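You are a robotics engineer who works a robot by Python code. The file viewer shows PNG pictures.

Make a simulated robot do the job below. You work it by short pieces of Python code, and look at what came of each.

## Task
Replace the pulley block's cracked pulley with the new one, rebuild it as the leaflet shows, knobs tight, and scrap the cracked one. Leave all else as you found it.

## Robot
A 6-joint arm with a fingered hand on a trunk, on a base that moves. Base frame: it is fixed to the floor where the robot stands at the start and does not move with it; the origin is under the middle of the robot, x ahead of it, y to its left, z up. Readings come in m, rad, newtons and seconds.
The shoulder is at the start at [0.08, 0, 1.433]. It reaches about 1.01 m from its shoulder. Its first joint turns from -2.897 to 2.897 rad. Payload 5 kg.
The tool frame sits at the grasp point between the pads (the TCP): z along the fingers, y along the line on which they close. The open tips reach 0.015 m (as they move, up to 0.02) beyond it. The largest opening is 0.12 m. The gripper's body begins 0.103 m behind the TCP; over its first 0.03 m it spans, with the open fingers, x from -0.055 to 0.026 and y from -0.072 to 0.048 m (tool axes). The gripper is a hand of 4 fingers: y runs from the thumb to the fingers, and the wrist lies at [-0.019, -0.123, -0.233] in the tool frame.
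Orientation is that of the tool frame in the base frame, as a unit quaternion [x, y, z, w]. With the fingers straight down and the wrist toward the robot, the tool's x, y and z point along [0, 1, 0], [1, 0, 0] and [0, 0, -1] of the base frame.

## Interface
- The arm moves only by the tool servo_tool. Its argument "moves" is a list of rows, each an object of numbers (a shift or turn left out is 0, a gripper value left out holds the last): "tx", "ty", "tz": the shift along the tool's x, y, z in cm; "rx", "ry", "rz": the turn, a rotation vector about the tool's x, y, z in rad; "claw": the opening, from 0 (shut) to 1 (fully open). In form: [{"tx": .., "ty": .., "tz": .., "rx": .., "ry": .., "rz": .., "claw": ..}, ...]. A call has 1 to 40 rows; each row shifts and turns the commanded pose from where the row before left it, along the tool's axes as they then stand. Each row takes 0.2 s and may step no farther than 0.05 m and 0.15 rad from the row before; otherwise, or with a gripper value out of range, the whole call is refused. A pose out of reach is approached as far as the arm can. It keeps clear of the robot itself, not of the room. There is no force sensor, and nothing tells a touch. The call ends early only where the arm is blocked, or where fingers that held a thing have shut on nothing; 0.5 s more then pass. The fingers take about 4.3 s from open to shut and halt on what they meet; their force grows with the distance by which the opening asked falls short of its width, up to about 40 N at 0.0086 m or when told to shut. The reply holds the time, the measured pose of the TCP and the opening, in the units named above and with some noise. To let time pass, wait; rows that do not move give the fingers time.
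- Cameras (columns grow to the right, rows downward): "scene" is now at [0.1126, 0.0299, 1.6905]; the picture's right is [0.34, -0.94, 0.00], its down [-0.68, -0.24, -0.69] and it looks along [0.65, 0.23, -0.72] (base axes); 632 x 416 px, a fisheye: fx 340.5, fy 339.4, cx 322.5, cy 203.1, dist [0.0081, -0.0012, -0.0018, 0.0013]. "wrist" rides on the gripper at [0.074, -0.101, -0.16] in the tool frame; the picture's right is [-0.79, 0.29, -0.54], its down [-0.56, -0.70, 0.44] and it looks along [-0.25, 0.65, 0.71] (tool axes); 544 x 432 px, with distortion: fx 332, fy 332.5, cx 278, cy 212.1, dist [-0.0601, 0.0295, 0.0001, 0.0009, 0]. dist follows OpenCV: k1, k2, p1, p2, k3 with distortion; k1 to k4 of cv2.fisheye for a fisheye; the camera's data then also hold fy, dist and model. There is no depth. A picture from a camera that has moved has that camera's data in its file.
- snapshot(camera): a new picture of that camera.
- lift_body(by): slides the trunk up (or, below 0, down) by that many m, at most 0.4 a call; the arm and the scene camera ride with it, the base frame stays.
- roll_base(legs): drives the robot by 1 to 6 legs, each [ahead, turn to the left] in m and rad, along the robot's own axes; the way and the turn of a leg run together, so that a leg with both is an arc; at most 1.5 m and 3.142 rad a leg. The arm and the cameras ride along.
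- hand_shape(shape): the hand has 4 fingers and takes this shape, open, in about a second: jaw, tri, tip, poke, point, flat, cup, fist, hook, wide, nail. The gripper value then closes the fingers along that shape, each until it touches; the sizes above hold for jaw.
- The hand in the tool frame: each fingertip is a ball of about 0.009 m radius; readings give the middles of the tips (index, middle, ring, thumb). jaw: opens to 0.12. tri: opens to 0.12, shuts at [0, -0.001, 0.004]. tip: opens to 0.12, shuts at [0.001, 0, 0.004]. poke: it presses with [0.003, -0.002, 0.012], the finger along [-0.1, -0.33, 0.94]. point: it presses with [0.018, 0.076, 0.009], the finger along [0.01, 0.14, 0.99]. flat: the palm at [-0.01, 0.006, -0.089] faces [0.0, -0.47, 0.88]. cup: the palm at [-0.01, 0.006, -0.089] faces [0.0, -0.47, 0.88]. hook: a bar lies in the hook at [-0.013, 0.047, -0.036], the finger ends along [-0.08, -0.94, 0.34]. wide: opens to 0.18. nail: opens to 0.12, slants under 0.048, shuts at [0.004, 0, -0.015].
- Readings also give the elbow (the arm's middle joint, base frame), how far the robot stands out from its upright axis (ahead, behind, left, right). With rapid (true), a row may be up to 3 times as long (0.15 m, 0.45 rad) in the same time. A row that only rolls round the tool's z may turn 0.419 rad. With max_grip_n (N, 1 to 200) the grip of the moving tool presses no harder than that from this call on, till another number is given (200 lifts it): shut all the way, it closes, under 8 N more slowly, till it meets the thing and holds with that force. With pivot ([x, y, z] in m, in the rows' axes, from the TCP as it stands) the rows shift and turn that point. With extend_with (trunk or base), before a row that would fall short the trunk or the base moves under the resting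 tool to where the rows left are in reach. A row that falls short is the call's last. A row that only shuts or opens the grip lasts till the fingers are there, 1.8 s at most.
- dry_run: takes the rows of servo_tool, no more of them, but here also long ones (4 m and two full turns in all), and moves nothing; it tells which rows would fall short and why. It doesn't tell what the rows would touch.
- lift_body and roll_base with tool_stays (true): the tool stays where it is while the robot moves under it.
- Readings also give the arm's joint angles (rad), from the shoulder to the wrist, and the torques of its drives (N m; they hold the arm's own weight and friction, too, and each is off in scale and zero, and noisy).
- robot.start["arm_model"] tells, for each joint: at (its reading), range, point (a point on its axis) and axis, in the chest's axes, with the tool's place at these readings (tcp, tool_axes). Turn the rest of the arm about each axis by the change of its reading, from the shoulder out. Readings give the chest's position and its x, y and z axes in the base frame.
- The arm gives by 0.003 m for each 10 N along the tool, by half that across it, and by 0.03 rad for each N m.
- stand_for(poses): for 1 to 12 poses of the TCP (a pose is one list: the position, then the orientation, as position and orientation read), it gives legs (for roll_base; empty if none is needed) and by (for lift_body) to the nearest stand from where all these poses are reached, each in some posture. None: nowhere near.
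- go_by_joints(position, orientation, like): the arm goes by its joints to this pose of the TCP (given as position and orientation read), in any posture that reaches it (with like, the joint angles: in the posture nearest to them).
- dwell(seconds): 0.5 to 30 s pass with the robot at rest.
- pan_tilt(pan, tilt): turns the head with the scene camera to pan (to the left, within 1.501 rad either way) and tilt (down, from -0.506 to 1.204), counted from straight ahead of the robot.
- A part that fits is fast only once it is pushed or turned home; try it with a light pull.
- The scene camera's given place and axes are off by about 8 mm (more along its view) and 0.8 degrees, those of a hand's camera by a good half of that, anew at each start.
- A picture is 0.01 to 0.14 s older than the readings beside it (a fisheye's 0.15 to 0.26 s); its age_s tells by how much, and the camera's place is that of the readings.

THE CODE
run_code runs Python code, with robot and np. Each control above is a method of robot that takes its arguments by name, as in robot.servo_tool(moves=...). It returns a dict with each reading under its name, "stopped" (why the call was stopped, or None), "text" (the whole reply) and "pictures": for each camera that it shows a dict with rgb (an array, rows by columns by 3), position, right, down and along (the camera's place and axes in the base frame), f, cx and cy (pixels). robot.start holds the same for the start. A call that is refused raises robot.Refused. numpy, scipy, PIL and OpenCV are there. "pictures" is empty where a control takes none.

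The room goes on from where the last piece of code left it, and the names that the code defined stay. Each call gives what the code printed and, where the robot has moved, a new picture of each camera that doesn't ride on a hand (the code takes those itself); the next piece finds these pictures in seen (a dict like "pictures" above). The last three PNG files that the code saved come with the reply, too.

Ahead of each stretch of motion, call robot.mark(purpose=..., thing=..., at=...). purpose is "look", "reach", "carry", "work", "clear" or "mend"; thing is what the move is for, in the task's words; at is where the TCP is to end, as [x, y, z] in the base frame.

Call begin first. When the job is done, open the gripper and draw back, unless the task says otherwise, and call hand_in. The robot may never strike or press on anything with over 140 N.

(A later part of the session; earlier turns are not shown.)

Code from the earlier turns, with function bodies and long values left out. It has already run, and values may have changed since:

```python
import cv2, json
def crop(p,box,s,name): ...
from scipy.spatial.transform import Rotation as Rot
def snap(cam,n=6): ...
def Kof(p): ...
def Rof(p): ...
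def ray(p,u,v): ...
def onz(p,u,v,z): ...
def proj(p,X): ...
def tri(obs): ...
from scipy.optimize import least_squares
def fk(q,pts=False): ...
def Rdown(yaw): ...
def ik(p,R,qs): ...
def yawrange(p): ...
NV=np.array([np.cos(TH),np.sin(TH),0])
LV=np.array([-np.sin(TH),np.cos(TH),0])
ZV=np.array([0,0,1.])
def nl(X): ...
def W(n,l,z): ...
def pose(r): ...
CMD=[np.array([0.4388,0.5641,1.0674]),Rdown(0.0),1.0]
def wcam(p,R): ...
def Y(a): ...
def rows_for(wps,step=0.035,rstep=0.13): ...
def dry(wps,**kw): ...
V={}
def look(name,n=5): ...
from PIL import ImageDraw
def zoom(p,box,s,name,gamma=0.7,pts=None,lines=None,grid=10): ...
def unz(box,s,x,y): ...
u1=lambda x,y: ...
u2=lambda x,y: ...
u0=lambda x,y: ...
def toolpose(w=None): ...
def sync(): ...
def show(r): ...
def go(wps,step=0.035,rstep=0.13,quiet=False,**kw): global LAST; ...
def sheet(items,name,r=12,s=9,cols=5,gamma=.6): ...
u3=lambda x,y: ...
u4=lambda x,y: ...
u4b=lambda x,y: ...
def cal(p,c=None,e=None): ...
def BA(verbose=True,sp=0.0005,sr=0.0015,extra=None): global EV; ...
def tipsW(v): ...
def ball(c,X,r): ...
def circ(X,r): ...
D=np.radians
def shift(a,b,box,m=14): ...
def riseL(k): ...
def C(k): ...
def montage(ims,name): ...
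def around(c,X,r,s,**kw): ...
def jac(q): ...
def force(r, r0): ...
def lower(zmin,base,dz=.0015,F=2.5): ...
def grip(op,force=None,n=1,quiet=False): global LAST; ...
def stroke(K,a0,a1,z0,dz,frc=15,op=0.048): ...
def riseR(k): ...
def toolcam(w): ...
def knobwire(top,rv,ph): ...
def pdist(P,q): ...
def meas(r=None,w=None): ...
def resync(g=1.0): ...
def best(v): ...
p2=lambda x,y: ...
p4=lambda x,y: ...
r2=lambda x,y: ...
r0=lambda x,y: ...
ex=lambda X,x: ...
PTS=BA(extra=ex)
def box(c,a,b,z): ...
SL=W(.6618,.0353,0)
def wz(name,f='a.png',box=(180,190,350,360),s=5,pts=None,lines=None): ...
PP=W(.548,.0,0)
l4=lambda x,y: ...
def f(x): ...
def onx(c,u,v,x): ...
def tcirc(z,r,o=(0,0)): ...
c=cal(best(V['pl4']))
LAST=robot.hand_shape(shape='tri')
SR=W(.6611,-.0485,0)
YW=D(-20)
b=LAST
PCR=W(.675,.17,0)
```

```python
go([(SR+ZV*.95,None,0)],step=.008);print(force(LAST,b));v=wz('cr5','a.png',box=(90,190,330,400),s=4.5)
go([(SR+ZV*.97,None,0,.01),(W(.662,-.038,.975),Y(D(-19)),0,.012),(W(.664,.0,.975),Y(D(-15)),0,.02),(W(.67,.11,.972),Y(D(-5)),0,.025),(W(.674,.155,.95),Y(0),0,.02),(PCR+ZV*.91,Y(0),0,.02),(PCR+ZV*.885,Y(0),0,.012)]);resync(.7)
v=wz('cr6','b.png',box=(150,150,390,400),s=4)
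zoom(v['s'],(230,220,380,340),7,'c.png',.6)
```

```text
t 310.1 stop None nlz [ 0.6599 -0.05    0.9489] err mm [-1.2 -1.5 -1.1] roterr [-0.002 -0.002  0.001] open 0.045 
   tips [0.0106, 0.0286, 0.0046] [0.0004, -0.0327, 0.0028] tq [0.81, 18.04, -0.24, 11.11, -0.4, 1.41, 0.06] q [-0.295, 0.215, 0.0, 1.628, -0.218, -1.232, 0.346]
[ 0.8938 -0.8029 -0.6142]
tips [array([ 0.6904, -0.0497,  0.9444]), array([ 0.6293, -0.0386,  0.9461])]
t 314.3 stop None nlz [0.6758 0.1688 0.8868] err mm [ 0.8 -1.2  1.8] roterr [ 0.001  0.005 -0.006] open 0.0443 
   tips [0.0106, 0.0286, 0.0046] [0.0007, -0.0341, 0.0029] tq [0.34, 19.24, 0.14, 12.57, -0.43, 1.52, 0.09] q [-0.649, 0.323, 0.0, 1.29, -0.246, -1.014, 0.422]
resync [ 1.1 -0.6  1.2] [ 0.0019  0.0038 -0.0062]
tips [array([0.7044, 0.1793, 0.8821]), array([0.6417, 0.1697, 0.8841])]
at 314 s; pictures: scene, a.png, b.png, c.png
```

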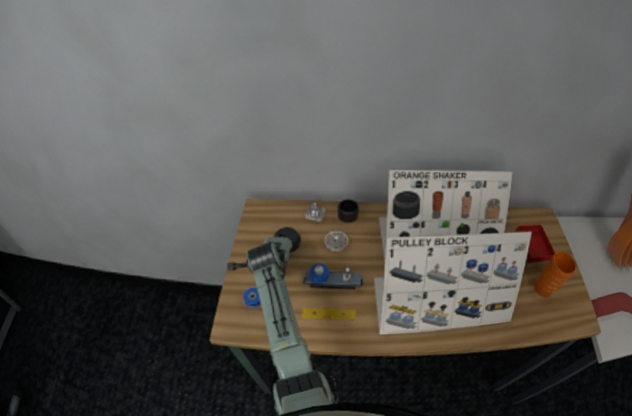

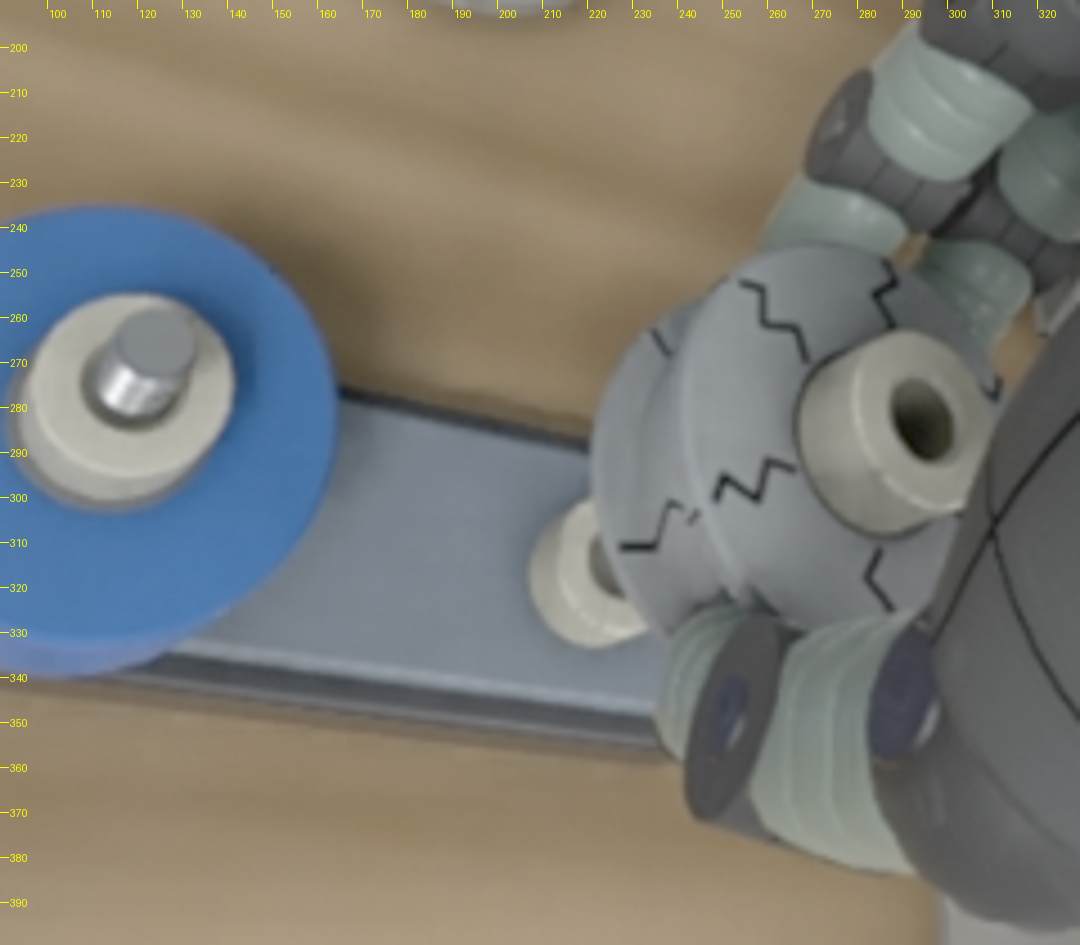

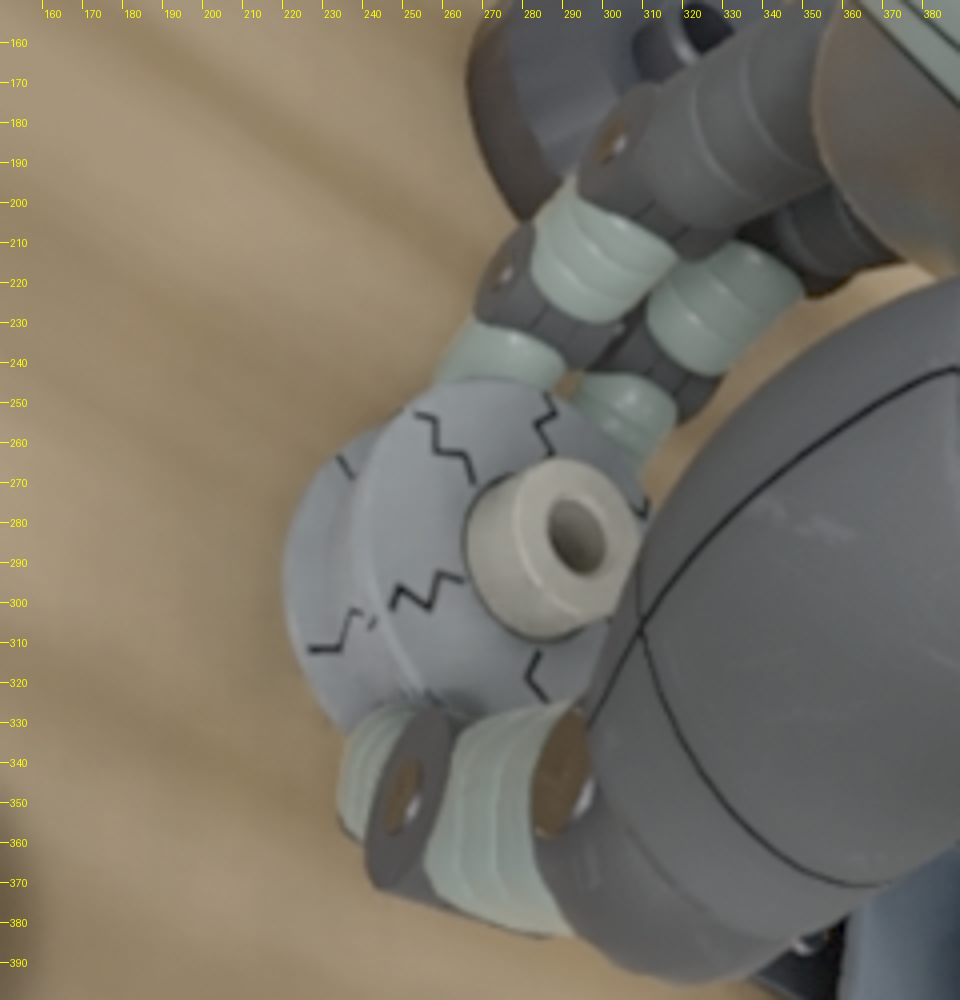

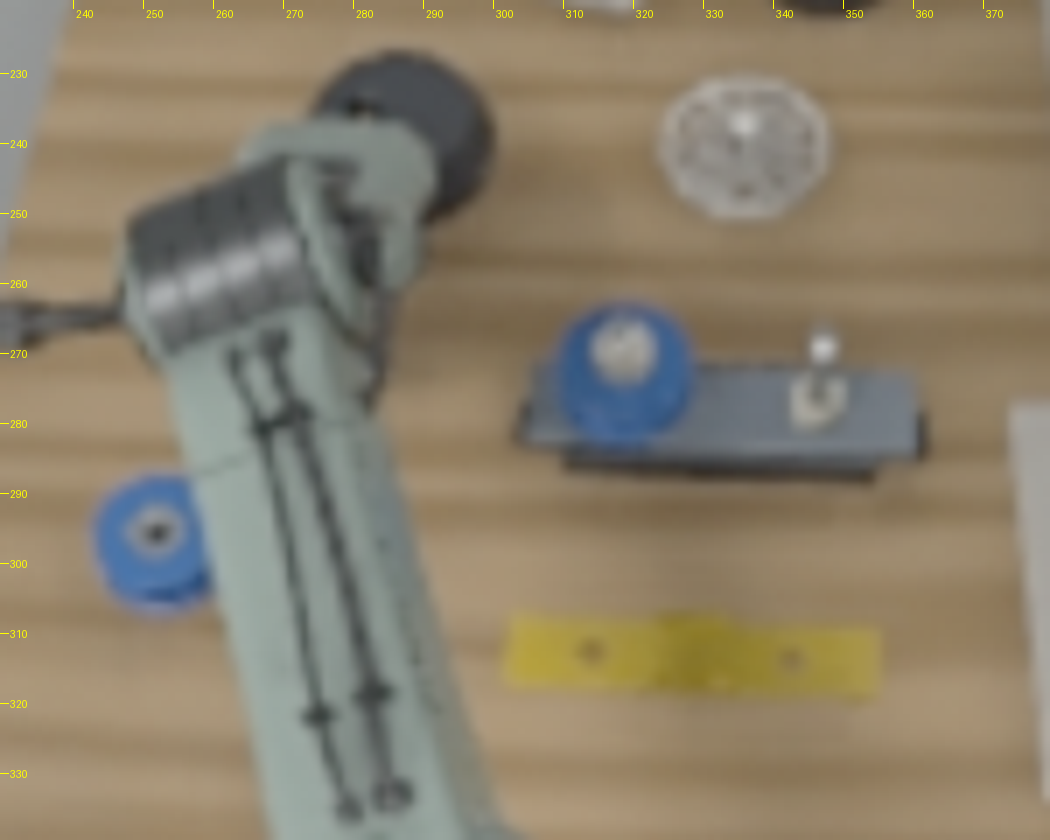

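```python
b=LAST
go([(PCR+ZV*.8692,None,0,.008)]);print(force(LAST,b),nl(meas()[0]))
robot.mark(purpose='clear',thing='cracked pulley',at=(PCR+ZV*.92).tolist())
def slowopen(ops):
    global LAST
    LAST=robot.servo_tool(moves=[dict(claw=o/.12) for o in ops]);CMD[2]=ops[-1]/.12;show(LAST)
slowopen([.048,.0515,.055,.059,.068]);print(force(LAST,b))
v=wz('cr7','b.png',box=(150,150,390,400),s=4)
```

```text
t 315.2 stop None nlz [0.6753 0.1713 0.8684] err mm [ 0.3  1.3 -0.8] roterr [ 0.003  0.    -0.   ] open 0.0443 
   tips [0.0106, 0.0286, 0.0046] [0.0007, -0.0341, 0.0029] tq [0.46, 19.23, 0.96, 11.27, -0.41, 1.37, 0.01] q [-0.651, 0.33, 0.0, 1.23, -0.257, -0.962, 0.442]
[ 0.8388  0.0452 -2.2027] [0.6759 0.1716 0.8691]
t 317.8 stop None nlz [0.675  0.171  0.8688] err mm [ 0.   1.  -0.4] roterr [ 0.003  0.    -0.   ] open 0.0663 
   tips [0.0112, 0.0424, 0.0051] [0.0004, -0.044, 0.0042] tq [0.15, 19.64, -0.09, 11.35, -0.27, 1.4, 0.05] q [-0.651, 0.328, 0.0, 1.232, -0.257, -0.963, 0.44]
[ 0.5918  0.6066 -1.801 ]
tips [array([0.7175, 0.1821, 0.8636]), array([0.631 , 0.1716, 0.8647])]
at 318 s; pictures: scene, b.png
```

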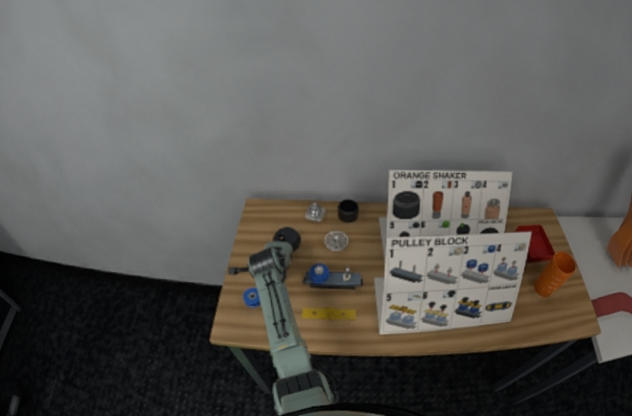

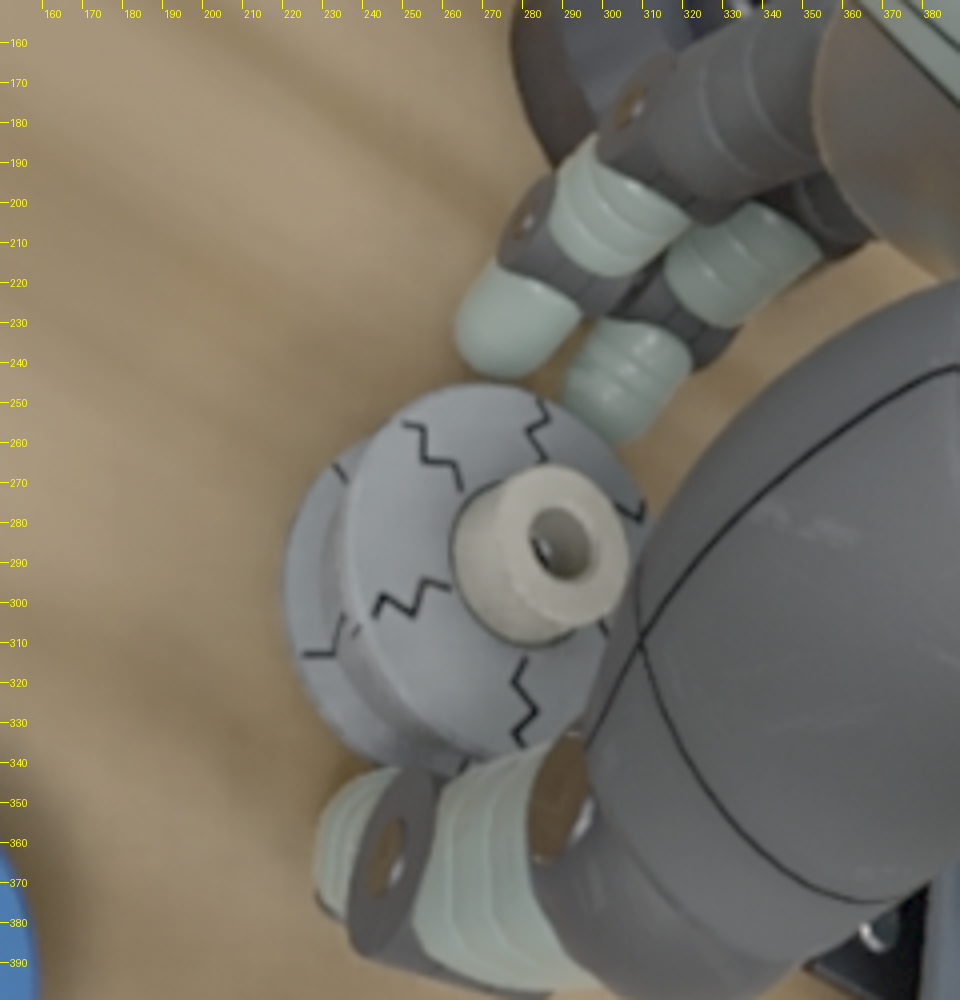

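```python
NP=W(.5855,.2333,0)
go([(PCR+ZV*.908,None,.07,.02)],quiet=True);v=wz('cr8','c.png',box=(150,150,390,400),s=4)
robot.mark(purpose='reach',thing='new pulley',at=(NP+ZV*.869).tolist())
go([(W(.655,.185,.92),None,.072,.025),(W(.60,.223,.918),None,.074),(NP+ZV*.90,None,.074,.025)]);resync(.5)
v=wz('np0','a.png',box=(150,150,390,400),s=4,lines=[circ(PTS['new'],.0285),circ(PTS['new'],.0125)])
go([(NP+ZV*.8695,None,.07,.012)]);b=LAST
grip(0,10);print(LAST['fingertips'],force(LAST,b))
v=wz('np1','b.png',box=(150,150,390,400),s=4)
```

```text
tips [array([0.7191, 0.1829, 0.9025]), array([0.6301, 0.1718, 0.9036])]
t 320.3 stop None nlz [0.5841 0.2328 0.9   ] err mm [-1.4 -0.5  0. ] roterr [ 0.    -0.001 -0.002] open 0.0738 
   tips [0.0121, 0.0443, 0.0053] [0.0, -0.0466, 0.0038] tq [0.57, 16.47, -0.02, 11.36, -0.49, 1.24, 0.05] q [-0.852, 0.18, 0.0, 1.531, -0.353, -1.166, 0.607]
resync [-0.9 -0.6  0. ] [ 0.0005 -0.0019 -0.0019]
tips [array([0.6285, 0.2446, 0.8947]), array([0.5375, 0.2331, 0.8963])]
t 321.3 stop None nlz [0.5871 0.2344 0.8683] err mm [ 1.6  1.1 -1.2] roterr [ 0.002  0.003 -0.001] open 0.0689 
   tips [0.0113, 0.0443, 0.0051] [-0.0002, -0.0447, 0.0042] tq [-0.54, 15.65, 0.18, 11.96, -0.57, 1.07, 0.14] q [-0.852, 0.188, 0.0, 1.428, -0.367, -1.079, 0.642]
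t 323.2 stop None nlz [0.5869 0.2343 0.8681] err mm [ 1.4  1.  -1.4] roterr [ 0.002  0.002 -0.001] open 0.0436 
   tips [0.011, 0.0287, 0.0055] [0.0006, -0.0334, 0.004] tq [-0.24, 16.07, 0.32, 12.17, -0.6, 1.39, 0.04] q [-0.852, 0.188, 0.0, 1.428, -0.367, -1.077, 0.644]
[[0.011, 0.0287, 0.0055], [-0.0111, 0.0295, 0.0038], [-0.0329, -0.0074, -0.0709], [0.0006, -0.0334, 0.004]] [ 1.3067  0.3388 -0.4835]
tips [array([0.6157, 0.2452, 0.8626]), array([0.5535, 0.2352, 0.8643])]
at 323 s; pictures: scene, c.png, a.png, b.png
```

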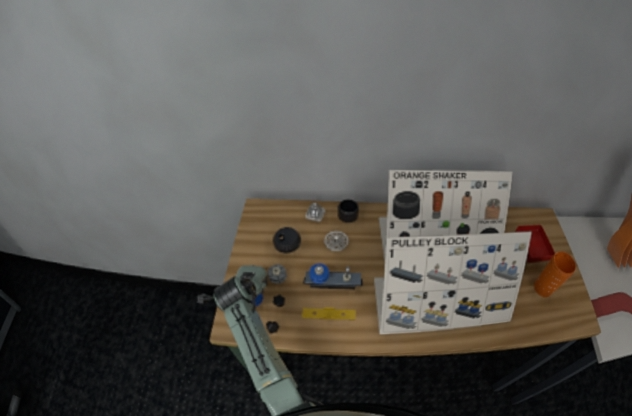

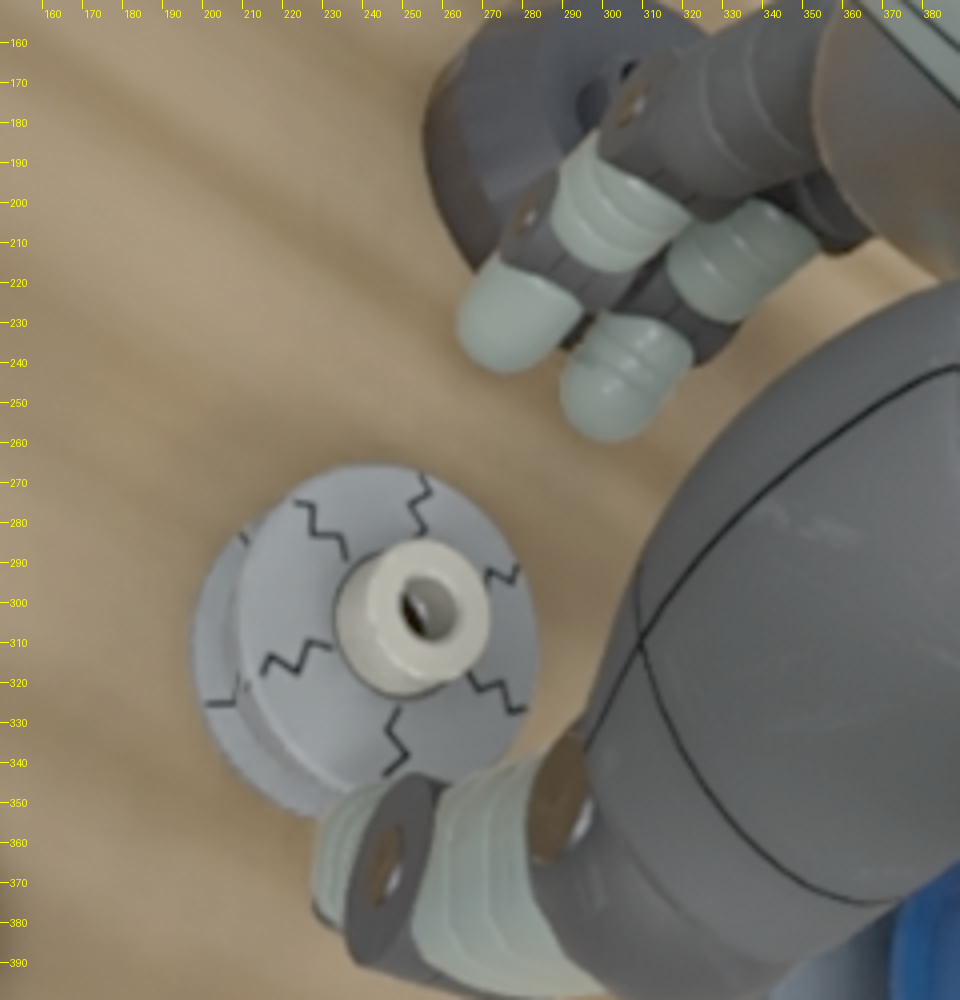

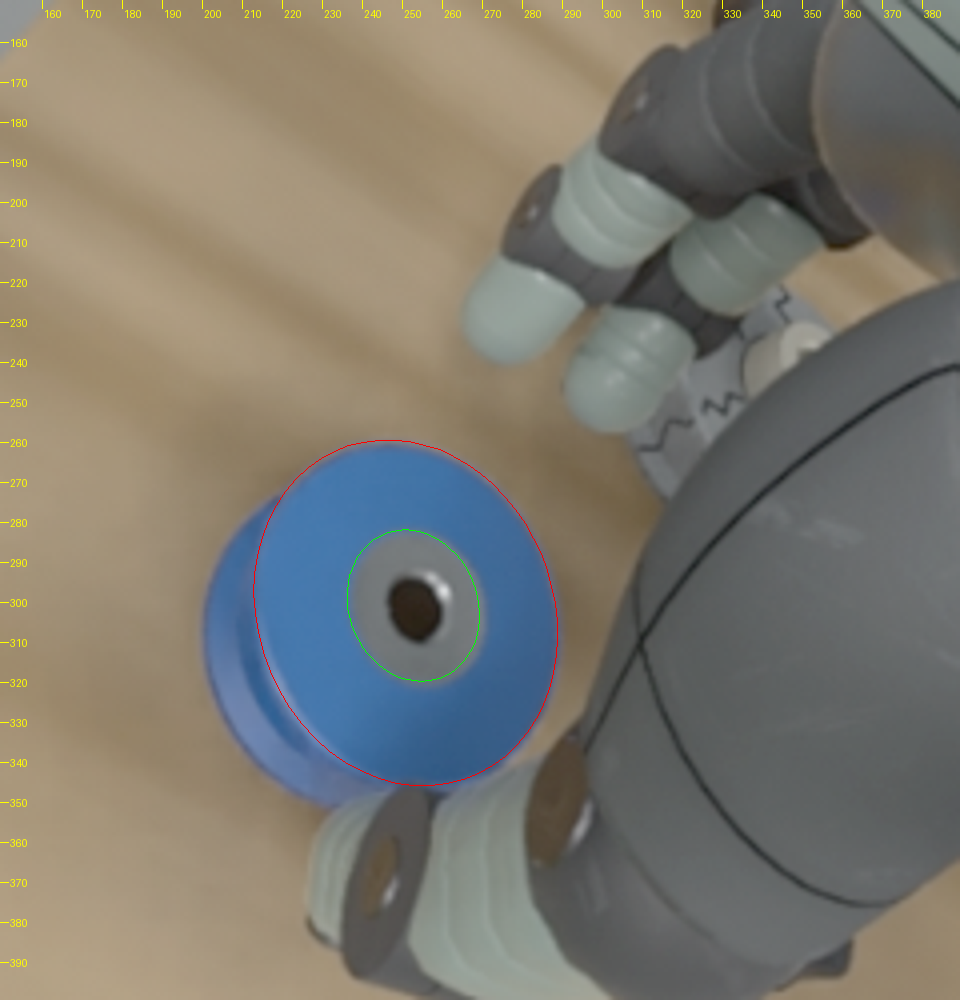

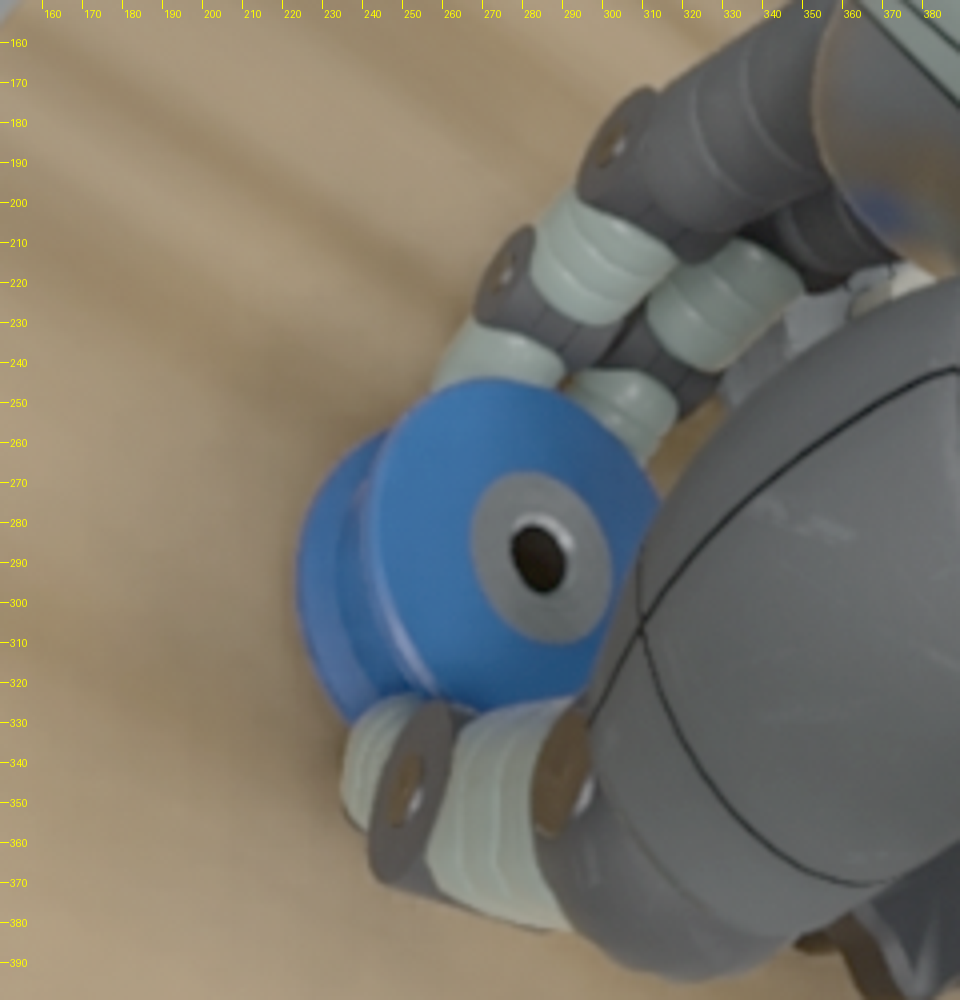

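```python
robot.mark(purpose='carry',thing='new pulley',at=(SR+ZV*.904).tolist())
TG=W(.6612,-.0493,0)
go([(NP+ZV*.90,None,0,.016),(W(.595,.20,.95),Y(D(-3)),0),(W(.625,.10,.975),Y(D(-10)),0),(W(.657,-.035,.975),Y(D(-19)),0),(TG+ZV*.968,Y(YW),0,.015),(TG+ZV*.959,Y(YW),0,.006)])
v=wz('np2','a.png',box=(60,190,330,400),s=4)
def bil(A,P): return cv2.remap(A,P[...,0].astype(np.float32),P[...,1].astype(np.float32),cv2.INTER_CUBIC)
def edges(A,P,sign,rng=4,thr=0):
    # P: polyline in px; search along its normal for the steepest change of A with the given sign
    T=np.gradient(P,axis=0);Nn=np.c_[T[:,1],-T[:,0]];Nn/=np.linalg.norm(Nn,axis=1)[:,None]
    if ((P-P.mean(0))*Nn).sum()<0:Nn=-Nn
    s=np.arange(-rng-1,rng+1.01,.1);Q=P[:,None]+s[None,:,None]*Nn[:,None];pr=bil(A,Q)
    g=(pr[:,20:]-pr[:,:-20]);g=np.abs(g) if sign==0 else g*sign
    g=cv2.GaussianBlur(g,(15,1),3);k=g.argmax(1);ok=(g.max(1)>thr)&(k>0)&(k<g.shape[1]-1)
    return P+s[10:-10][k][:,None]*Nn,ok
def blue(w):
    a=w['rgb'].astype(np.float32);return a[...,2]-a[...,0]
def gray(w): return w['rgb'].astype(np.float32).mean(2)
tt=np.linspace(0,2*np.pi,121)
def ring(c,rv,z,r): return np.array(c)+np.c_[r*np.cos(tt),r*np.sin(tt),z+0*tt]@Rot.from_rotvec(rv).as_matrix().T
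def sdist(P,Q):
    a=P[:-1];d=P[1:]-a;t=np.clip(((Q[:,None]-a)*d).sum(2)/(d**2).sum(1),0,1);E=Q[:,None]-(a+t[...,None]*d);n=np.linalg.norm(E,axis=2);k=n.argmin(1);i=np.arange(len(Q))
    return n[i,k]*np.sign(E[i,k,0]*d[k,1]-E[i,k,1]*d[k,0])
def fitrings(c,x0,spec,prior,name=None,box=(210,230,330,350),s=8):
    # spec: (z,r,image,sign,thr,mask function)
    x=np.array(x0,float)
    for it in range(3):
        E=[]
        for z,r,A,sg,thr,mk in spec:
            e,ok=edges(A,proj(c,ring(x[:3],[x[3],x[4],0],z,r)),sg,[4,2.5,2][it],thr);E.append(e[ok&mk(e[:,0],e[:,1])])
        f=lambda y:np.concatenate([sdist(proj(c,ring(y[:3],[y[3],y[4],0],sp[0],sp[1])),e)/.5 for sp,e in zip(spec,E) if len(e)]+[(y-x0)/prior])
        sol=least_squares(f,x,x_scale=[1e-3]*3+[.03]*2,loss='soft_l1');x=sol.x
    if name:
        im=zoom(c,box,s,None,.55,lines=[ring(x[:3],[x[3],x[4],0],sp[0],sp[1]) for sp in spec]);d=ImageDraw.Draw(im)
        for u,v_ in np.concatenate(E):
            X_,Y_=(u-box[0]+.5)*s,(v_-box[1]+.5)*s;d.ellipse([X_-1.5,Y_-1.5,X_+1.5,Y_+1.5],fill='white')
        im.save(name)
    print('fit mm',np.round(x[:3]*1e3,2),'tilt deg',np.degrees(x[3:]).round(1),'rms',round(float(np.sqrt((sol.fun**2).mean())*.5),2));return x
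def fitpulley(w,name):
    B=blue(w)
    return fitrings(toolcam(w),[0,-.0015,-.008,0,0],[(0,.0123,B,1,10,lambda u,v:(u<300)|(v<295)),(.0007,.0283,B,-1,10,lambda u,v:(v<270)&(u>248)&(u<310)),(.0233,.0283,B,-1,10,lambda u,v:(u<243)&(v<326))],[.01,.01,.003,.2,.2],name)
x=fitpulley(v['w'],'b.png');fitpulley(V['np1']['w'],None)
w=V['np0']['w'];B=blue(w)
fitrings(toolcam(w),[0,0,.0255,0,0],[(0,.0123,B,1,10,lambda u,v:u>0),(.0007,.0283,B,-1,10,lambda u,v:(v<335)&(u>222)&((v<300)|(u>260))),(.0233,.0283,B,-1,10,lambda u,v:(u<216)|((u<228)&(v>330)))],[.01,.01,.003,.2,.2],'c.png',box=(190,245,310,365))
```

```text
t 326.9 stop None nlz [ 0.6625 -0.048   0.9605] err mm [1.3 1.3 1.5] roterr [-0.004 -0.003  0.004] open 0.0446 
   tips [0.0122, 0.028, 0.0036] [-0.001, -0.0331, 0.0035] tq [0.41, 16.59, -0.34, 11.26, -0.4, 1.5, 0.02] q [-0.298, 0.22, 0.0, 1.648, -0.22, -1.255, 0.347]
tips [array([ 0.693 , -0.046 ,  0.9569]), array([ 0.631 , -0.0378,  0.9568])]
fit mm [ -1.55  -2.09 -11.04] tilt deg [1.1 1.3] rms 0.5
fit mm [ -0.98  -1.54 -10.61] tilt deg [ 1.2 -0.2] rms 0.49
fit mm [ 0.53 -1.01 23.76] tilt deg [-1.1 -0.8] rms 0.41
at 327 s; pictures: scene, a.png, b.png, c.png
```

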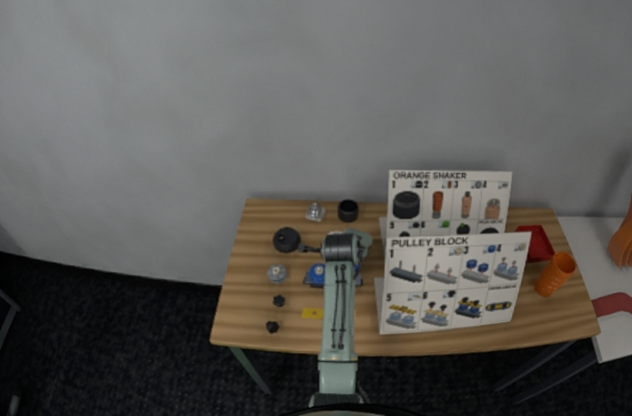

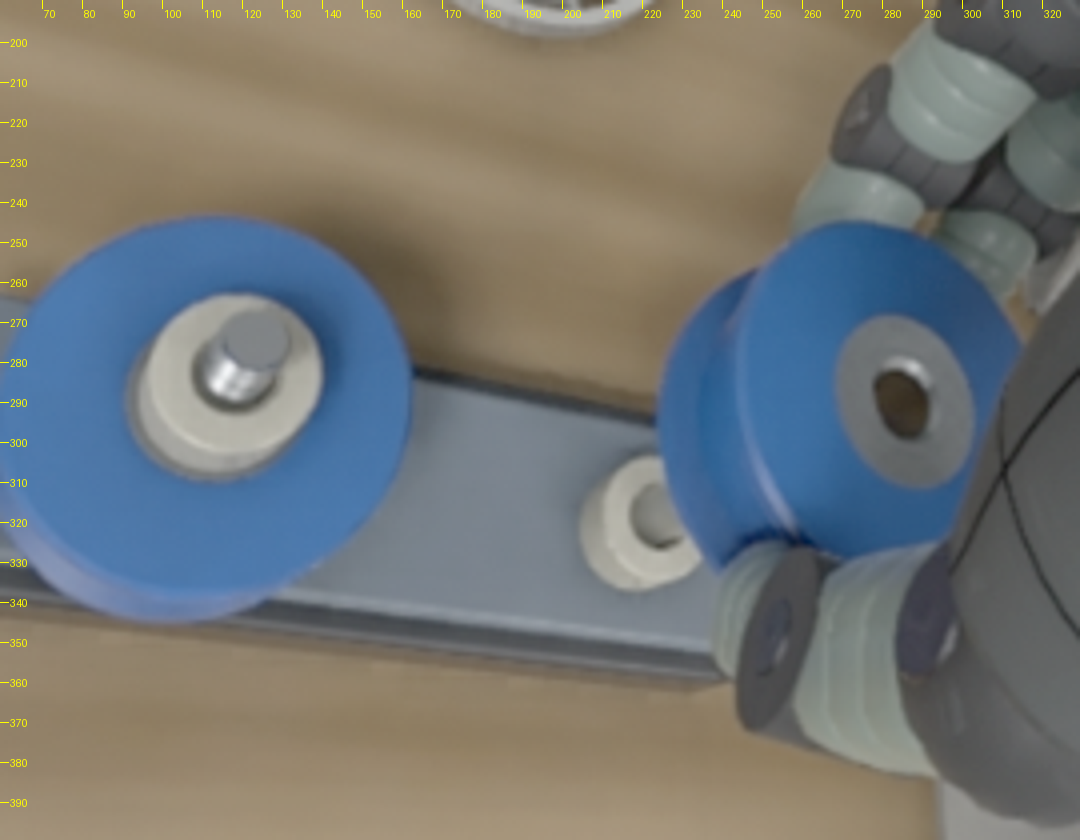

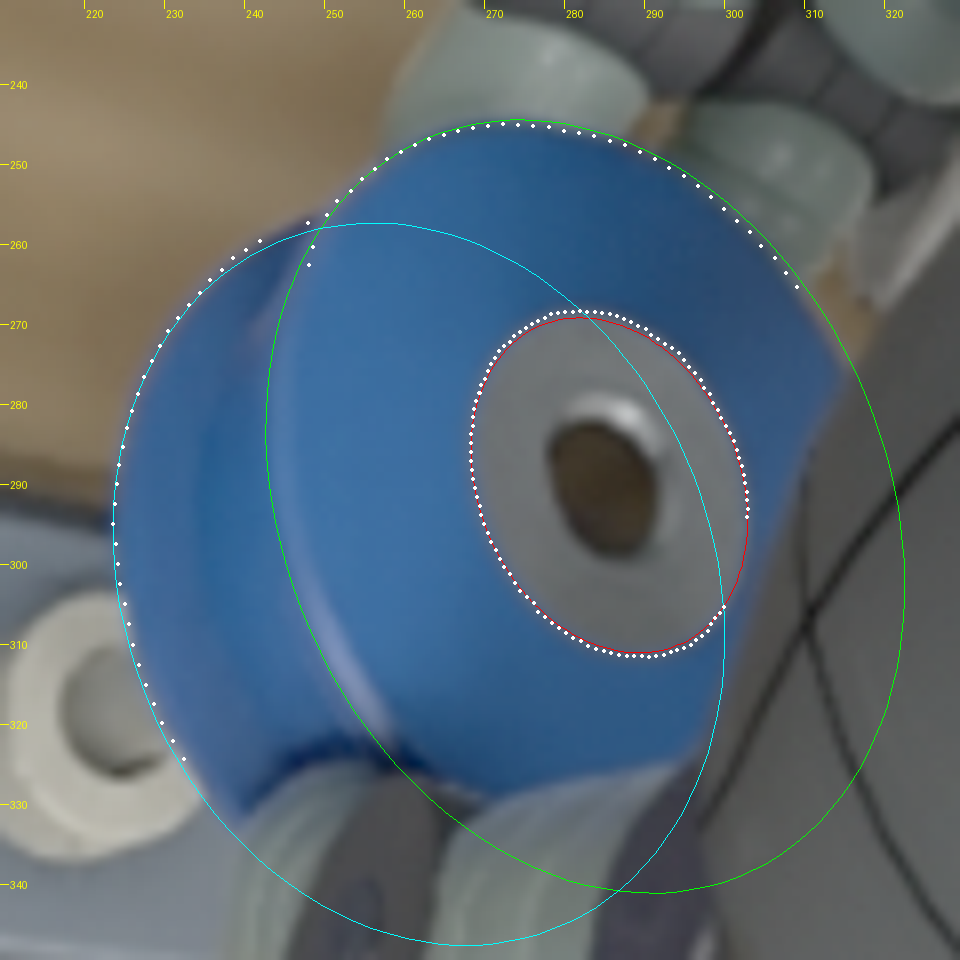

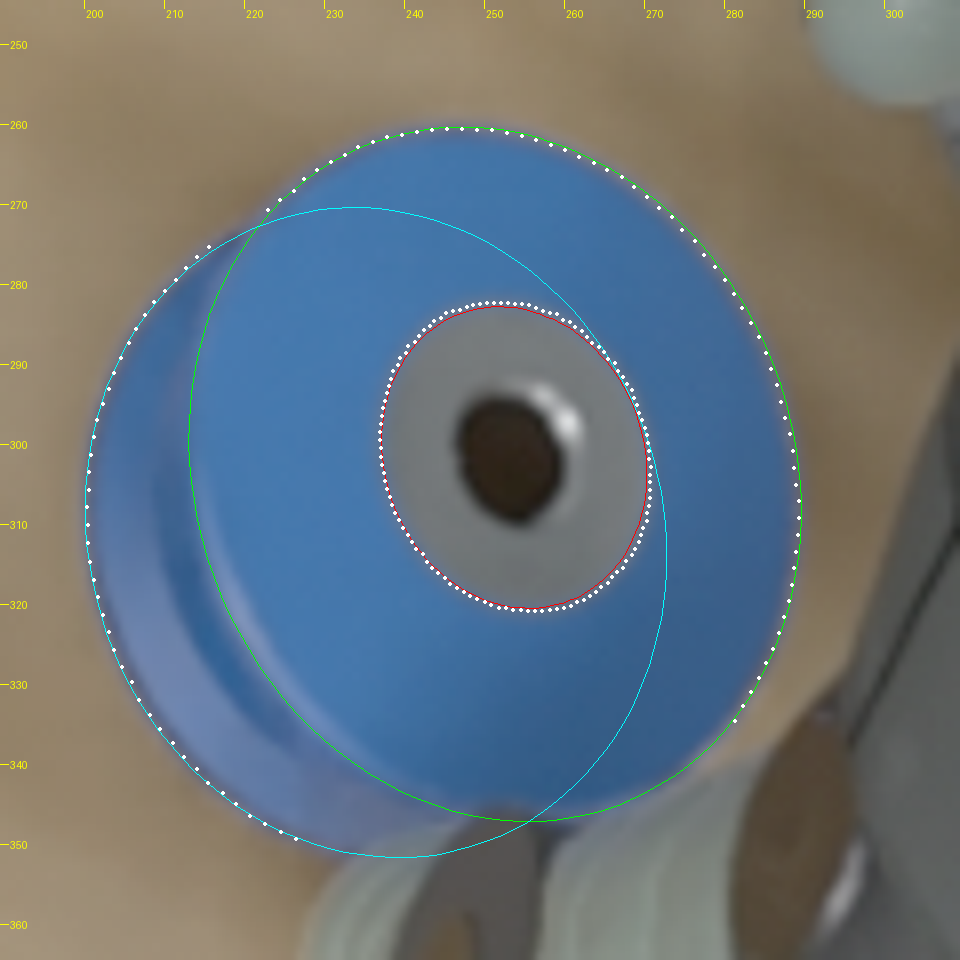

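```python
def ortho(c,X,h,res=.0004):
    g=np.arange(-h,h+1e-9,res);A,B=np.meshgrid(g,g);P=X+A.reshape(-1,1)*NV+B.reshape(-1,1)*LV
    uv=proj(c,P).reshape(len(g),len(g),2)
    if uv[...,0].min()<0 or uv[...,1].min()<0 or uv[...,0].max()>543 or uv[...,1].max()>431:return None
    return bil(np.sqrt(c['rgb'].astype(np.float32)),uv)
def match(c,ref,X,h,m=.004,res=.0004):
    A=ortho(ref,X,h);B=ortho(c,X,h+m)
    if A is None or B is None:return None,0
    R=cv2.matchTemplate(B,A,cv2.TM_CCOEFF_NORMED);y,x=np.unravel_index(R.argmax(),R.shape);M=int(round(m/res))
    if not(0<x<R.shape[1]-1 and 0<y<R.shape[0]-1):return None,0
    sub=lambda l,c,r:0.5*(l-r)/(l-2*c+r)
    return X+NV*(x+sub(*R[y,x-1:x+2])-M)*res+LV*(y+sub(*R[y-1:y+2,x])-M)*res,R.max()
def camat(p,R,w):
    c=wcam(p,R);c['rgb']=w['rgb'];return cal(c)
def localize(v,ref,patches,thr=.85,verbose=True):
    p,R=meas(v['r'],v['w']);c=camat(p,R,v['w']);Xs=[];U=[];sc=[]
    for X,h in patches:
        Xm,s=match(c,ref,X,h);sc.append(round(float(s),2))
        if s>thr:Xs.append(X);U.append(proj(c,Xm)[0])
    Xs=np.array(Xs);U=np.array(U)
    def f(x): return np.r_[((proj(camat(p+x[:3],Rot.from_rotvec(x[3:]).as_matrix()@R,v['w']),Xs)-U)/.2).ravel(),x[:3]/.0005,x[3:]/.001]
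    s=least_squares(f,np.zeros(6),x_scale=1e-3,loss='soft_l1');x=s.x
    if verbose:print(' loc',sc,'corr mm',np.round(nl(x[:3])*1e3,2),'res px',np.abs(s.fun[:-6]*.2).max().round(2))
    return p+x[:3],Rot.from_rotvec(x[3:]).as_matrix()@R
REF=cal(V['cr1']['b'])
zoom(REF,(240,280,280,320),14,None).save('t.png')
montage([zoom(REF,(240,282,276,318),14,None,.8),zoom(REF,(106,253,142,289),14,None,.8)],'a.png')
PAT=[(SL+ZV*.923,.013),(SL+ZV*.911+NV*.02-LV*.02,.01),(SL+ZV*.911+NV*.02+LV*.02,.01),(SR+ZV*.884+LV*.008-NV*.006,.007),(W(.82,-.012,.853),.025),(W(.642,.075,.875),.008)]
for k in ['cr1','cr4','cr5','np2']:
    p,R=localize(V[k],REF,PAT);print(k,nl(p),'stud in tool',np.round(R.T@(SR+ZV*.937-p)*1e3,2))
w=V['np0']['w'];B=blue(w)
for rh,rr in [(.0125,.028),(.0126,.0283),(.0127,.0285)]:
    fitrings(toolcam(w),[0,0,.0255,0,0],[(0,rh,B,1,10,lambda u,v:u>0),(.0007,rr,B,-1,10,lambda u,v:(v<335)&(u>222)&((v<300)|(u>260))),(.0233,rr,B,-1,10,lambda u,v:(u<216)|((u<228)&(v>330)))],[.01,.01,.003,.2,.2])
    w2=V['np2']['w'];B2=blue(w2)
    fitrings(toolcam(w2),[0,-.0015,-.008,0,0],[(0,rh,B2,1,10,lambda u,v:(u<300)|(v<295)),(.0007,rr,B2,-1,10,lambda u,v:(v<270)&(u>251)&(u<310)),(.0233,rr,B2,-1,10,lambda u,v:(u<243)&(v<326))],[.01,.01,.003,.2,.2])
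```

```text
loc [1.0, 1.0, 1.0, 1.0, 1.0, 0.0] corr mm [-0.  0. -0.] res px 0.0
cr1 [ 0.6609 -0.0484  0.9575] stud in tool [ 0.01  0.2  20.49]
 loc [0.97, 0.94, 0.99, 0.35, 0.95, 0.0] corr mm [ 0.19  0.59 -1.85] res px 1.0
cr4 [ 0.6615 -0.0485  0.9162] stud in tool [ -0.2   -0.31 -20.79]
 loc [0.99, 0.99, 1.0, 0.0, 0.97, 0.0] corr mm [-0.23  0.05 -0.36] res px 0.29
cr5 [ 0.6605 -0.0496  0.949 ] stud in tool [ 1.24  0.16 11.98]
 loc [0.99, 0.99, 1.0, 0.0, 0.97, 0.0] corr mm [-1.66  0.43 -0.17] res px 0.3
np2 [ 0.6612 -0.0478  0.9591] stud in tool [-0.66  0.08 22.11]
fit mm [ 0.96 -1.52 22.51] tilt deg [-0.5 -0.4] rms 0.18
fit mm [ -1.41  -2.15 -11.28] tilt deg [1.4 2.4] rms 0.28
fit mm [ 0.27 -0.65 24.22] tilt deg [-0.5 -0.3] rms 0.19
fit mm [ -2.03  -1.41 -10.07] tilt deg [1.6 2.4] rms 0.28
fit mm [-0.2  -0.05 25.4 ] tilt deg [-0.4 -0.3] rms 0.17
fit mm [-2.5  -0.85 -9.15] tilt deg [1.7 2.5] rms 0.27
at 327 s; pictures: t.png, a.png
```

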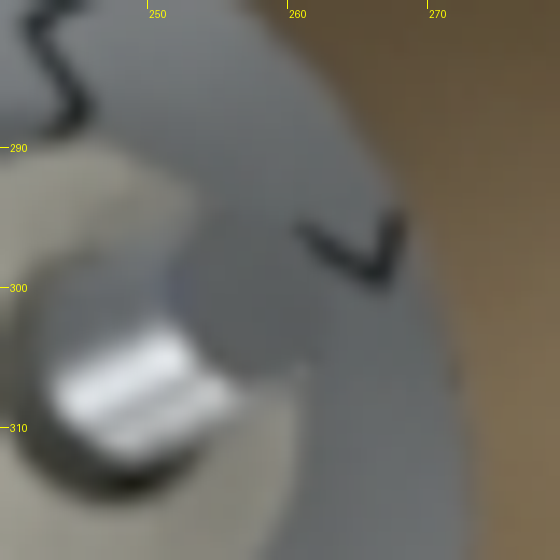

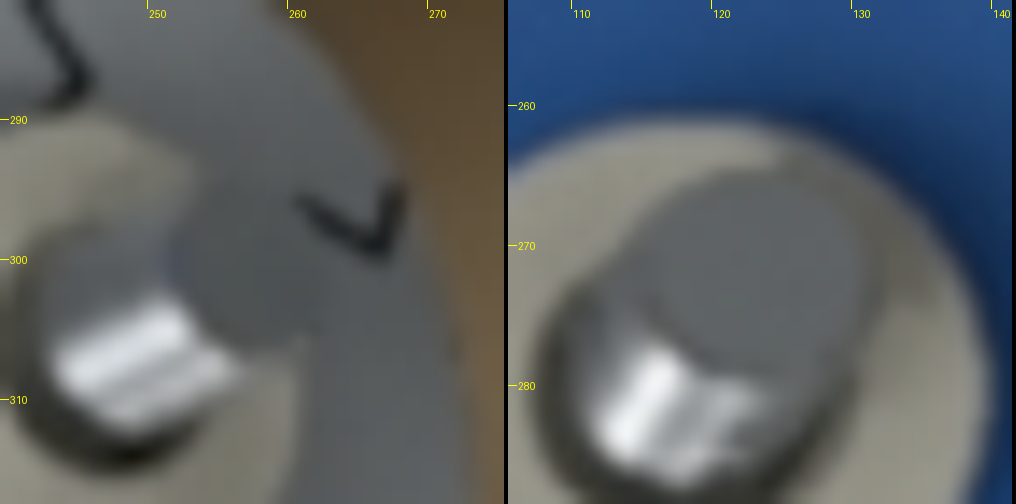

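```python
SRv=onz(REF,257.3,300.3,.9365);SLv=onz(REF,123.3,271.8,.9365);print(nl(SRv),nl(SLv))
def target(objp,objrv,X,yaw):
    # tool pose that puts the held point objp at X with the held axis upright
    R=Y(yaw)@Rot.from_rotvec(objrv).as_matrix().T;return X-R@objp,R
ob=np.array([-.00135,-.0017,.0148]);orv=D(np.array([1.7,2.3,0]))
p,R=localize(V['np2'],REF,PAT);OFF=CMD[0]-p;print(nl(OFF))
def at(S_,z):return np.array([S_[0],S_[1],z])
tp,tR=target(ob,orv,at(SRv,.939),YW)
b=LAST
go([(tp+OFF,tR,0)],step=.003,rstep=.03)
v=wz('np3','a.png',box=(60,190,330,400),s=4)
p,R=localize(v,REF,PAT);print('bore',nl(p+R@ob),'off',np.round(nl(p+R@ob-SRv)*1e3,2),force(LAST,b))
```

```text
[ 0.6602 -0.0483  0.9365] [0.6609 0.0353 0.9365]
 loc [0.99, 0.99, 1.0, 0.0, 0.97, 0.0] corr mm [-1.66  0.43 -0.17] res px 0.3
[-0.     -0.0015 -0.0001]
t 327.8 stop None nlz [ 0.6649 -0.0476  0.9543] err mm [2.9 0.8 0.6] roterr [-0.002 -0.001  0.004] open 0.0446 
   tips [0.0122, 0.028, 0.0036] [-0.001, -0.0331, 0.0035] tq [0.25, 16.61, 0.43, 12.42, -0.36, 1.43, 0.16] q [-0.325, 0.213, 0.0, 1.634, -0.278, -1.225, 0.367]
tips [array([ 0.6954, -0.0458,  0.951 ]), array([ 0.6335, -0.0376,  0.9498])]
 loc [0.98, 0.97, 1.0, 0.0, 0.96, 0.0] corr mm [-1.1   0.81 -0.14] res px 0.45
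bore [ 0.6613 -0.048   0.9391] off [1.09 0.35 2.56] [-1.7509  0.6303  2.5666]
at 328 s; pictures: scene, a.png
```

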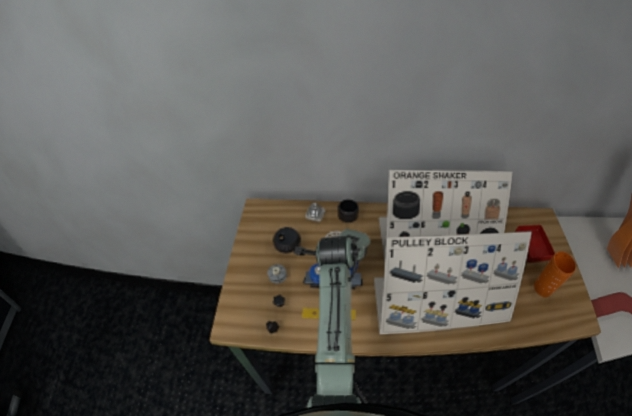

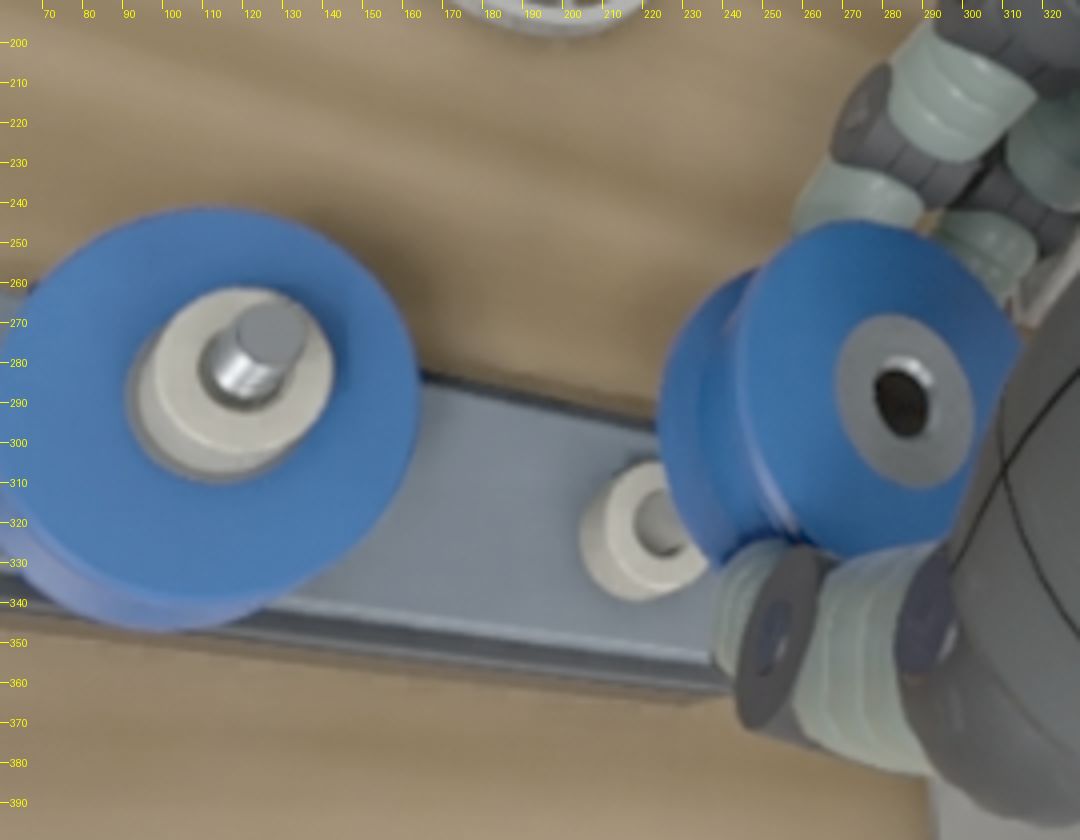

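```python
base=[V['np2']['r'],V['np3']['r']]
go([(CMD[0]+W(-.0009,-.0003,-.002),None,0)],quiet=True)
def slide(z,base,dz=.004,F=7):
    while CMD[0][2]>z+1e-5:
        r=go([(CMD[0]-ZV*min(dz,CMD[0][2]-z),None)],step=.004,quiet=True);f=force(r,base);print(round(CMD[0][2],4),nl(np.array(r['position'])),'F',f.round(1),r['opening'])
        if f[2]<-F: return True
    return False
hit=slide(.942,base,.0033)
if not hit: hit=slide(.922,base,.01)
v=wz('np4','a.png',box=(60,190,330,400),s=4);print(hit)
```

```text
0.9484 [ 0.6625 -0.0463  0.9473] F [ 0.6 -1.4  0.5] 0.042
0.9451 [ 0.6642 -0.0482  0.9449] F [ 1.1 -1.8  1.1] 0.042
0.942 [ 0.6623 -0.0483  0.9433] F [ 2.8 -2.1 -2.3] 0.0419
0.932 [ 0.6624 -0.0481  0.9331] F [ 1.4 -3.2 -1.1] 0.0419
0.922 [ 0.6621 -0.0473  0.9215] F [-0.5 -1.8  1.2] 0.0418
tips [array([ 0.691 , -0.0464,  0.9172]), array([ 0.6311, -0.0373,  0.9168])]
False
at 332 s; pictures: scene, a.png
```

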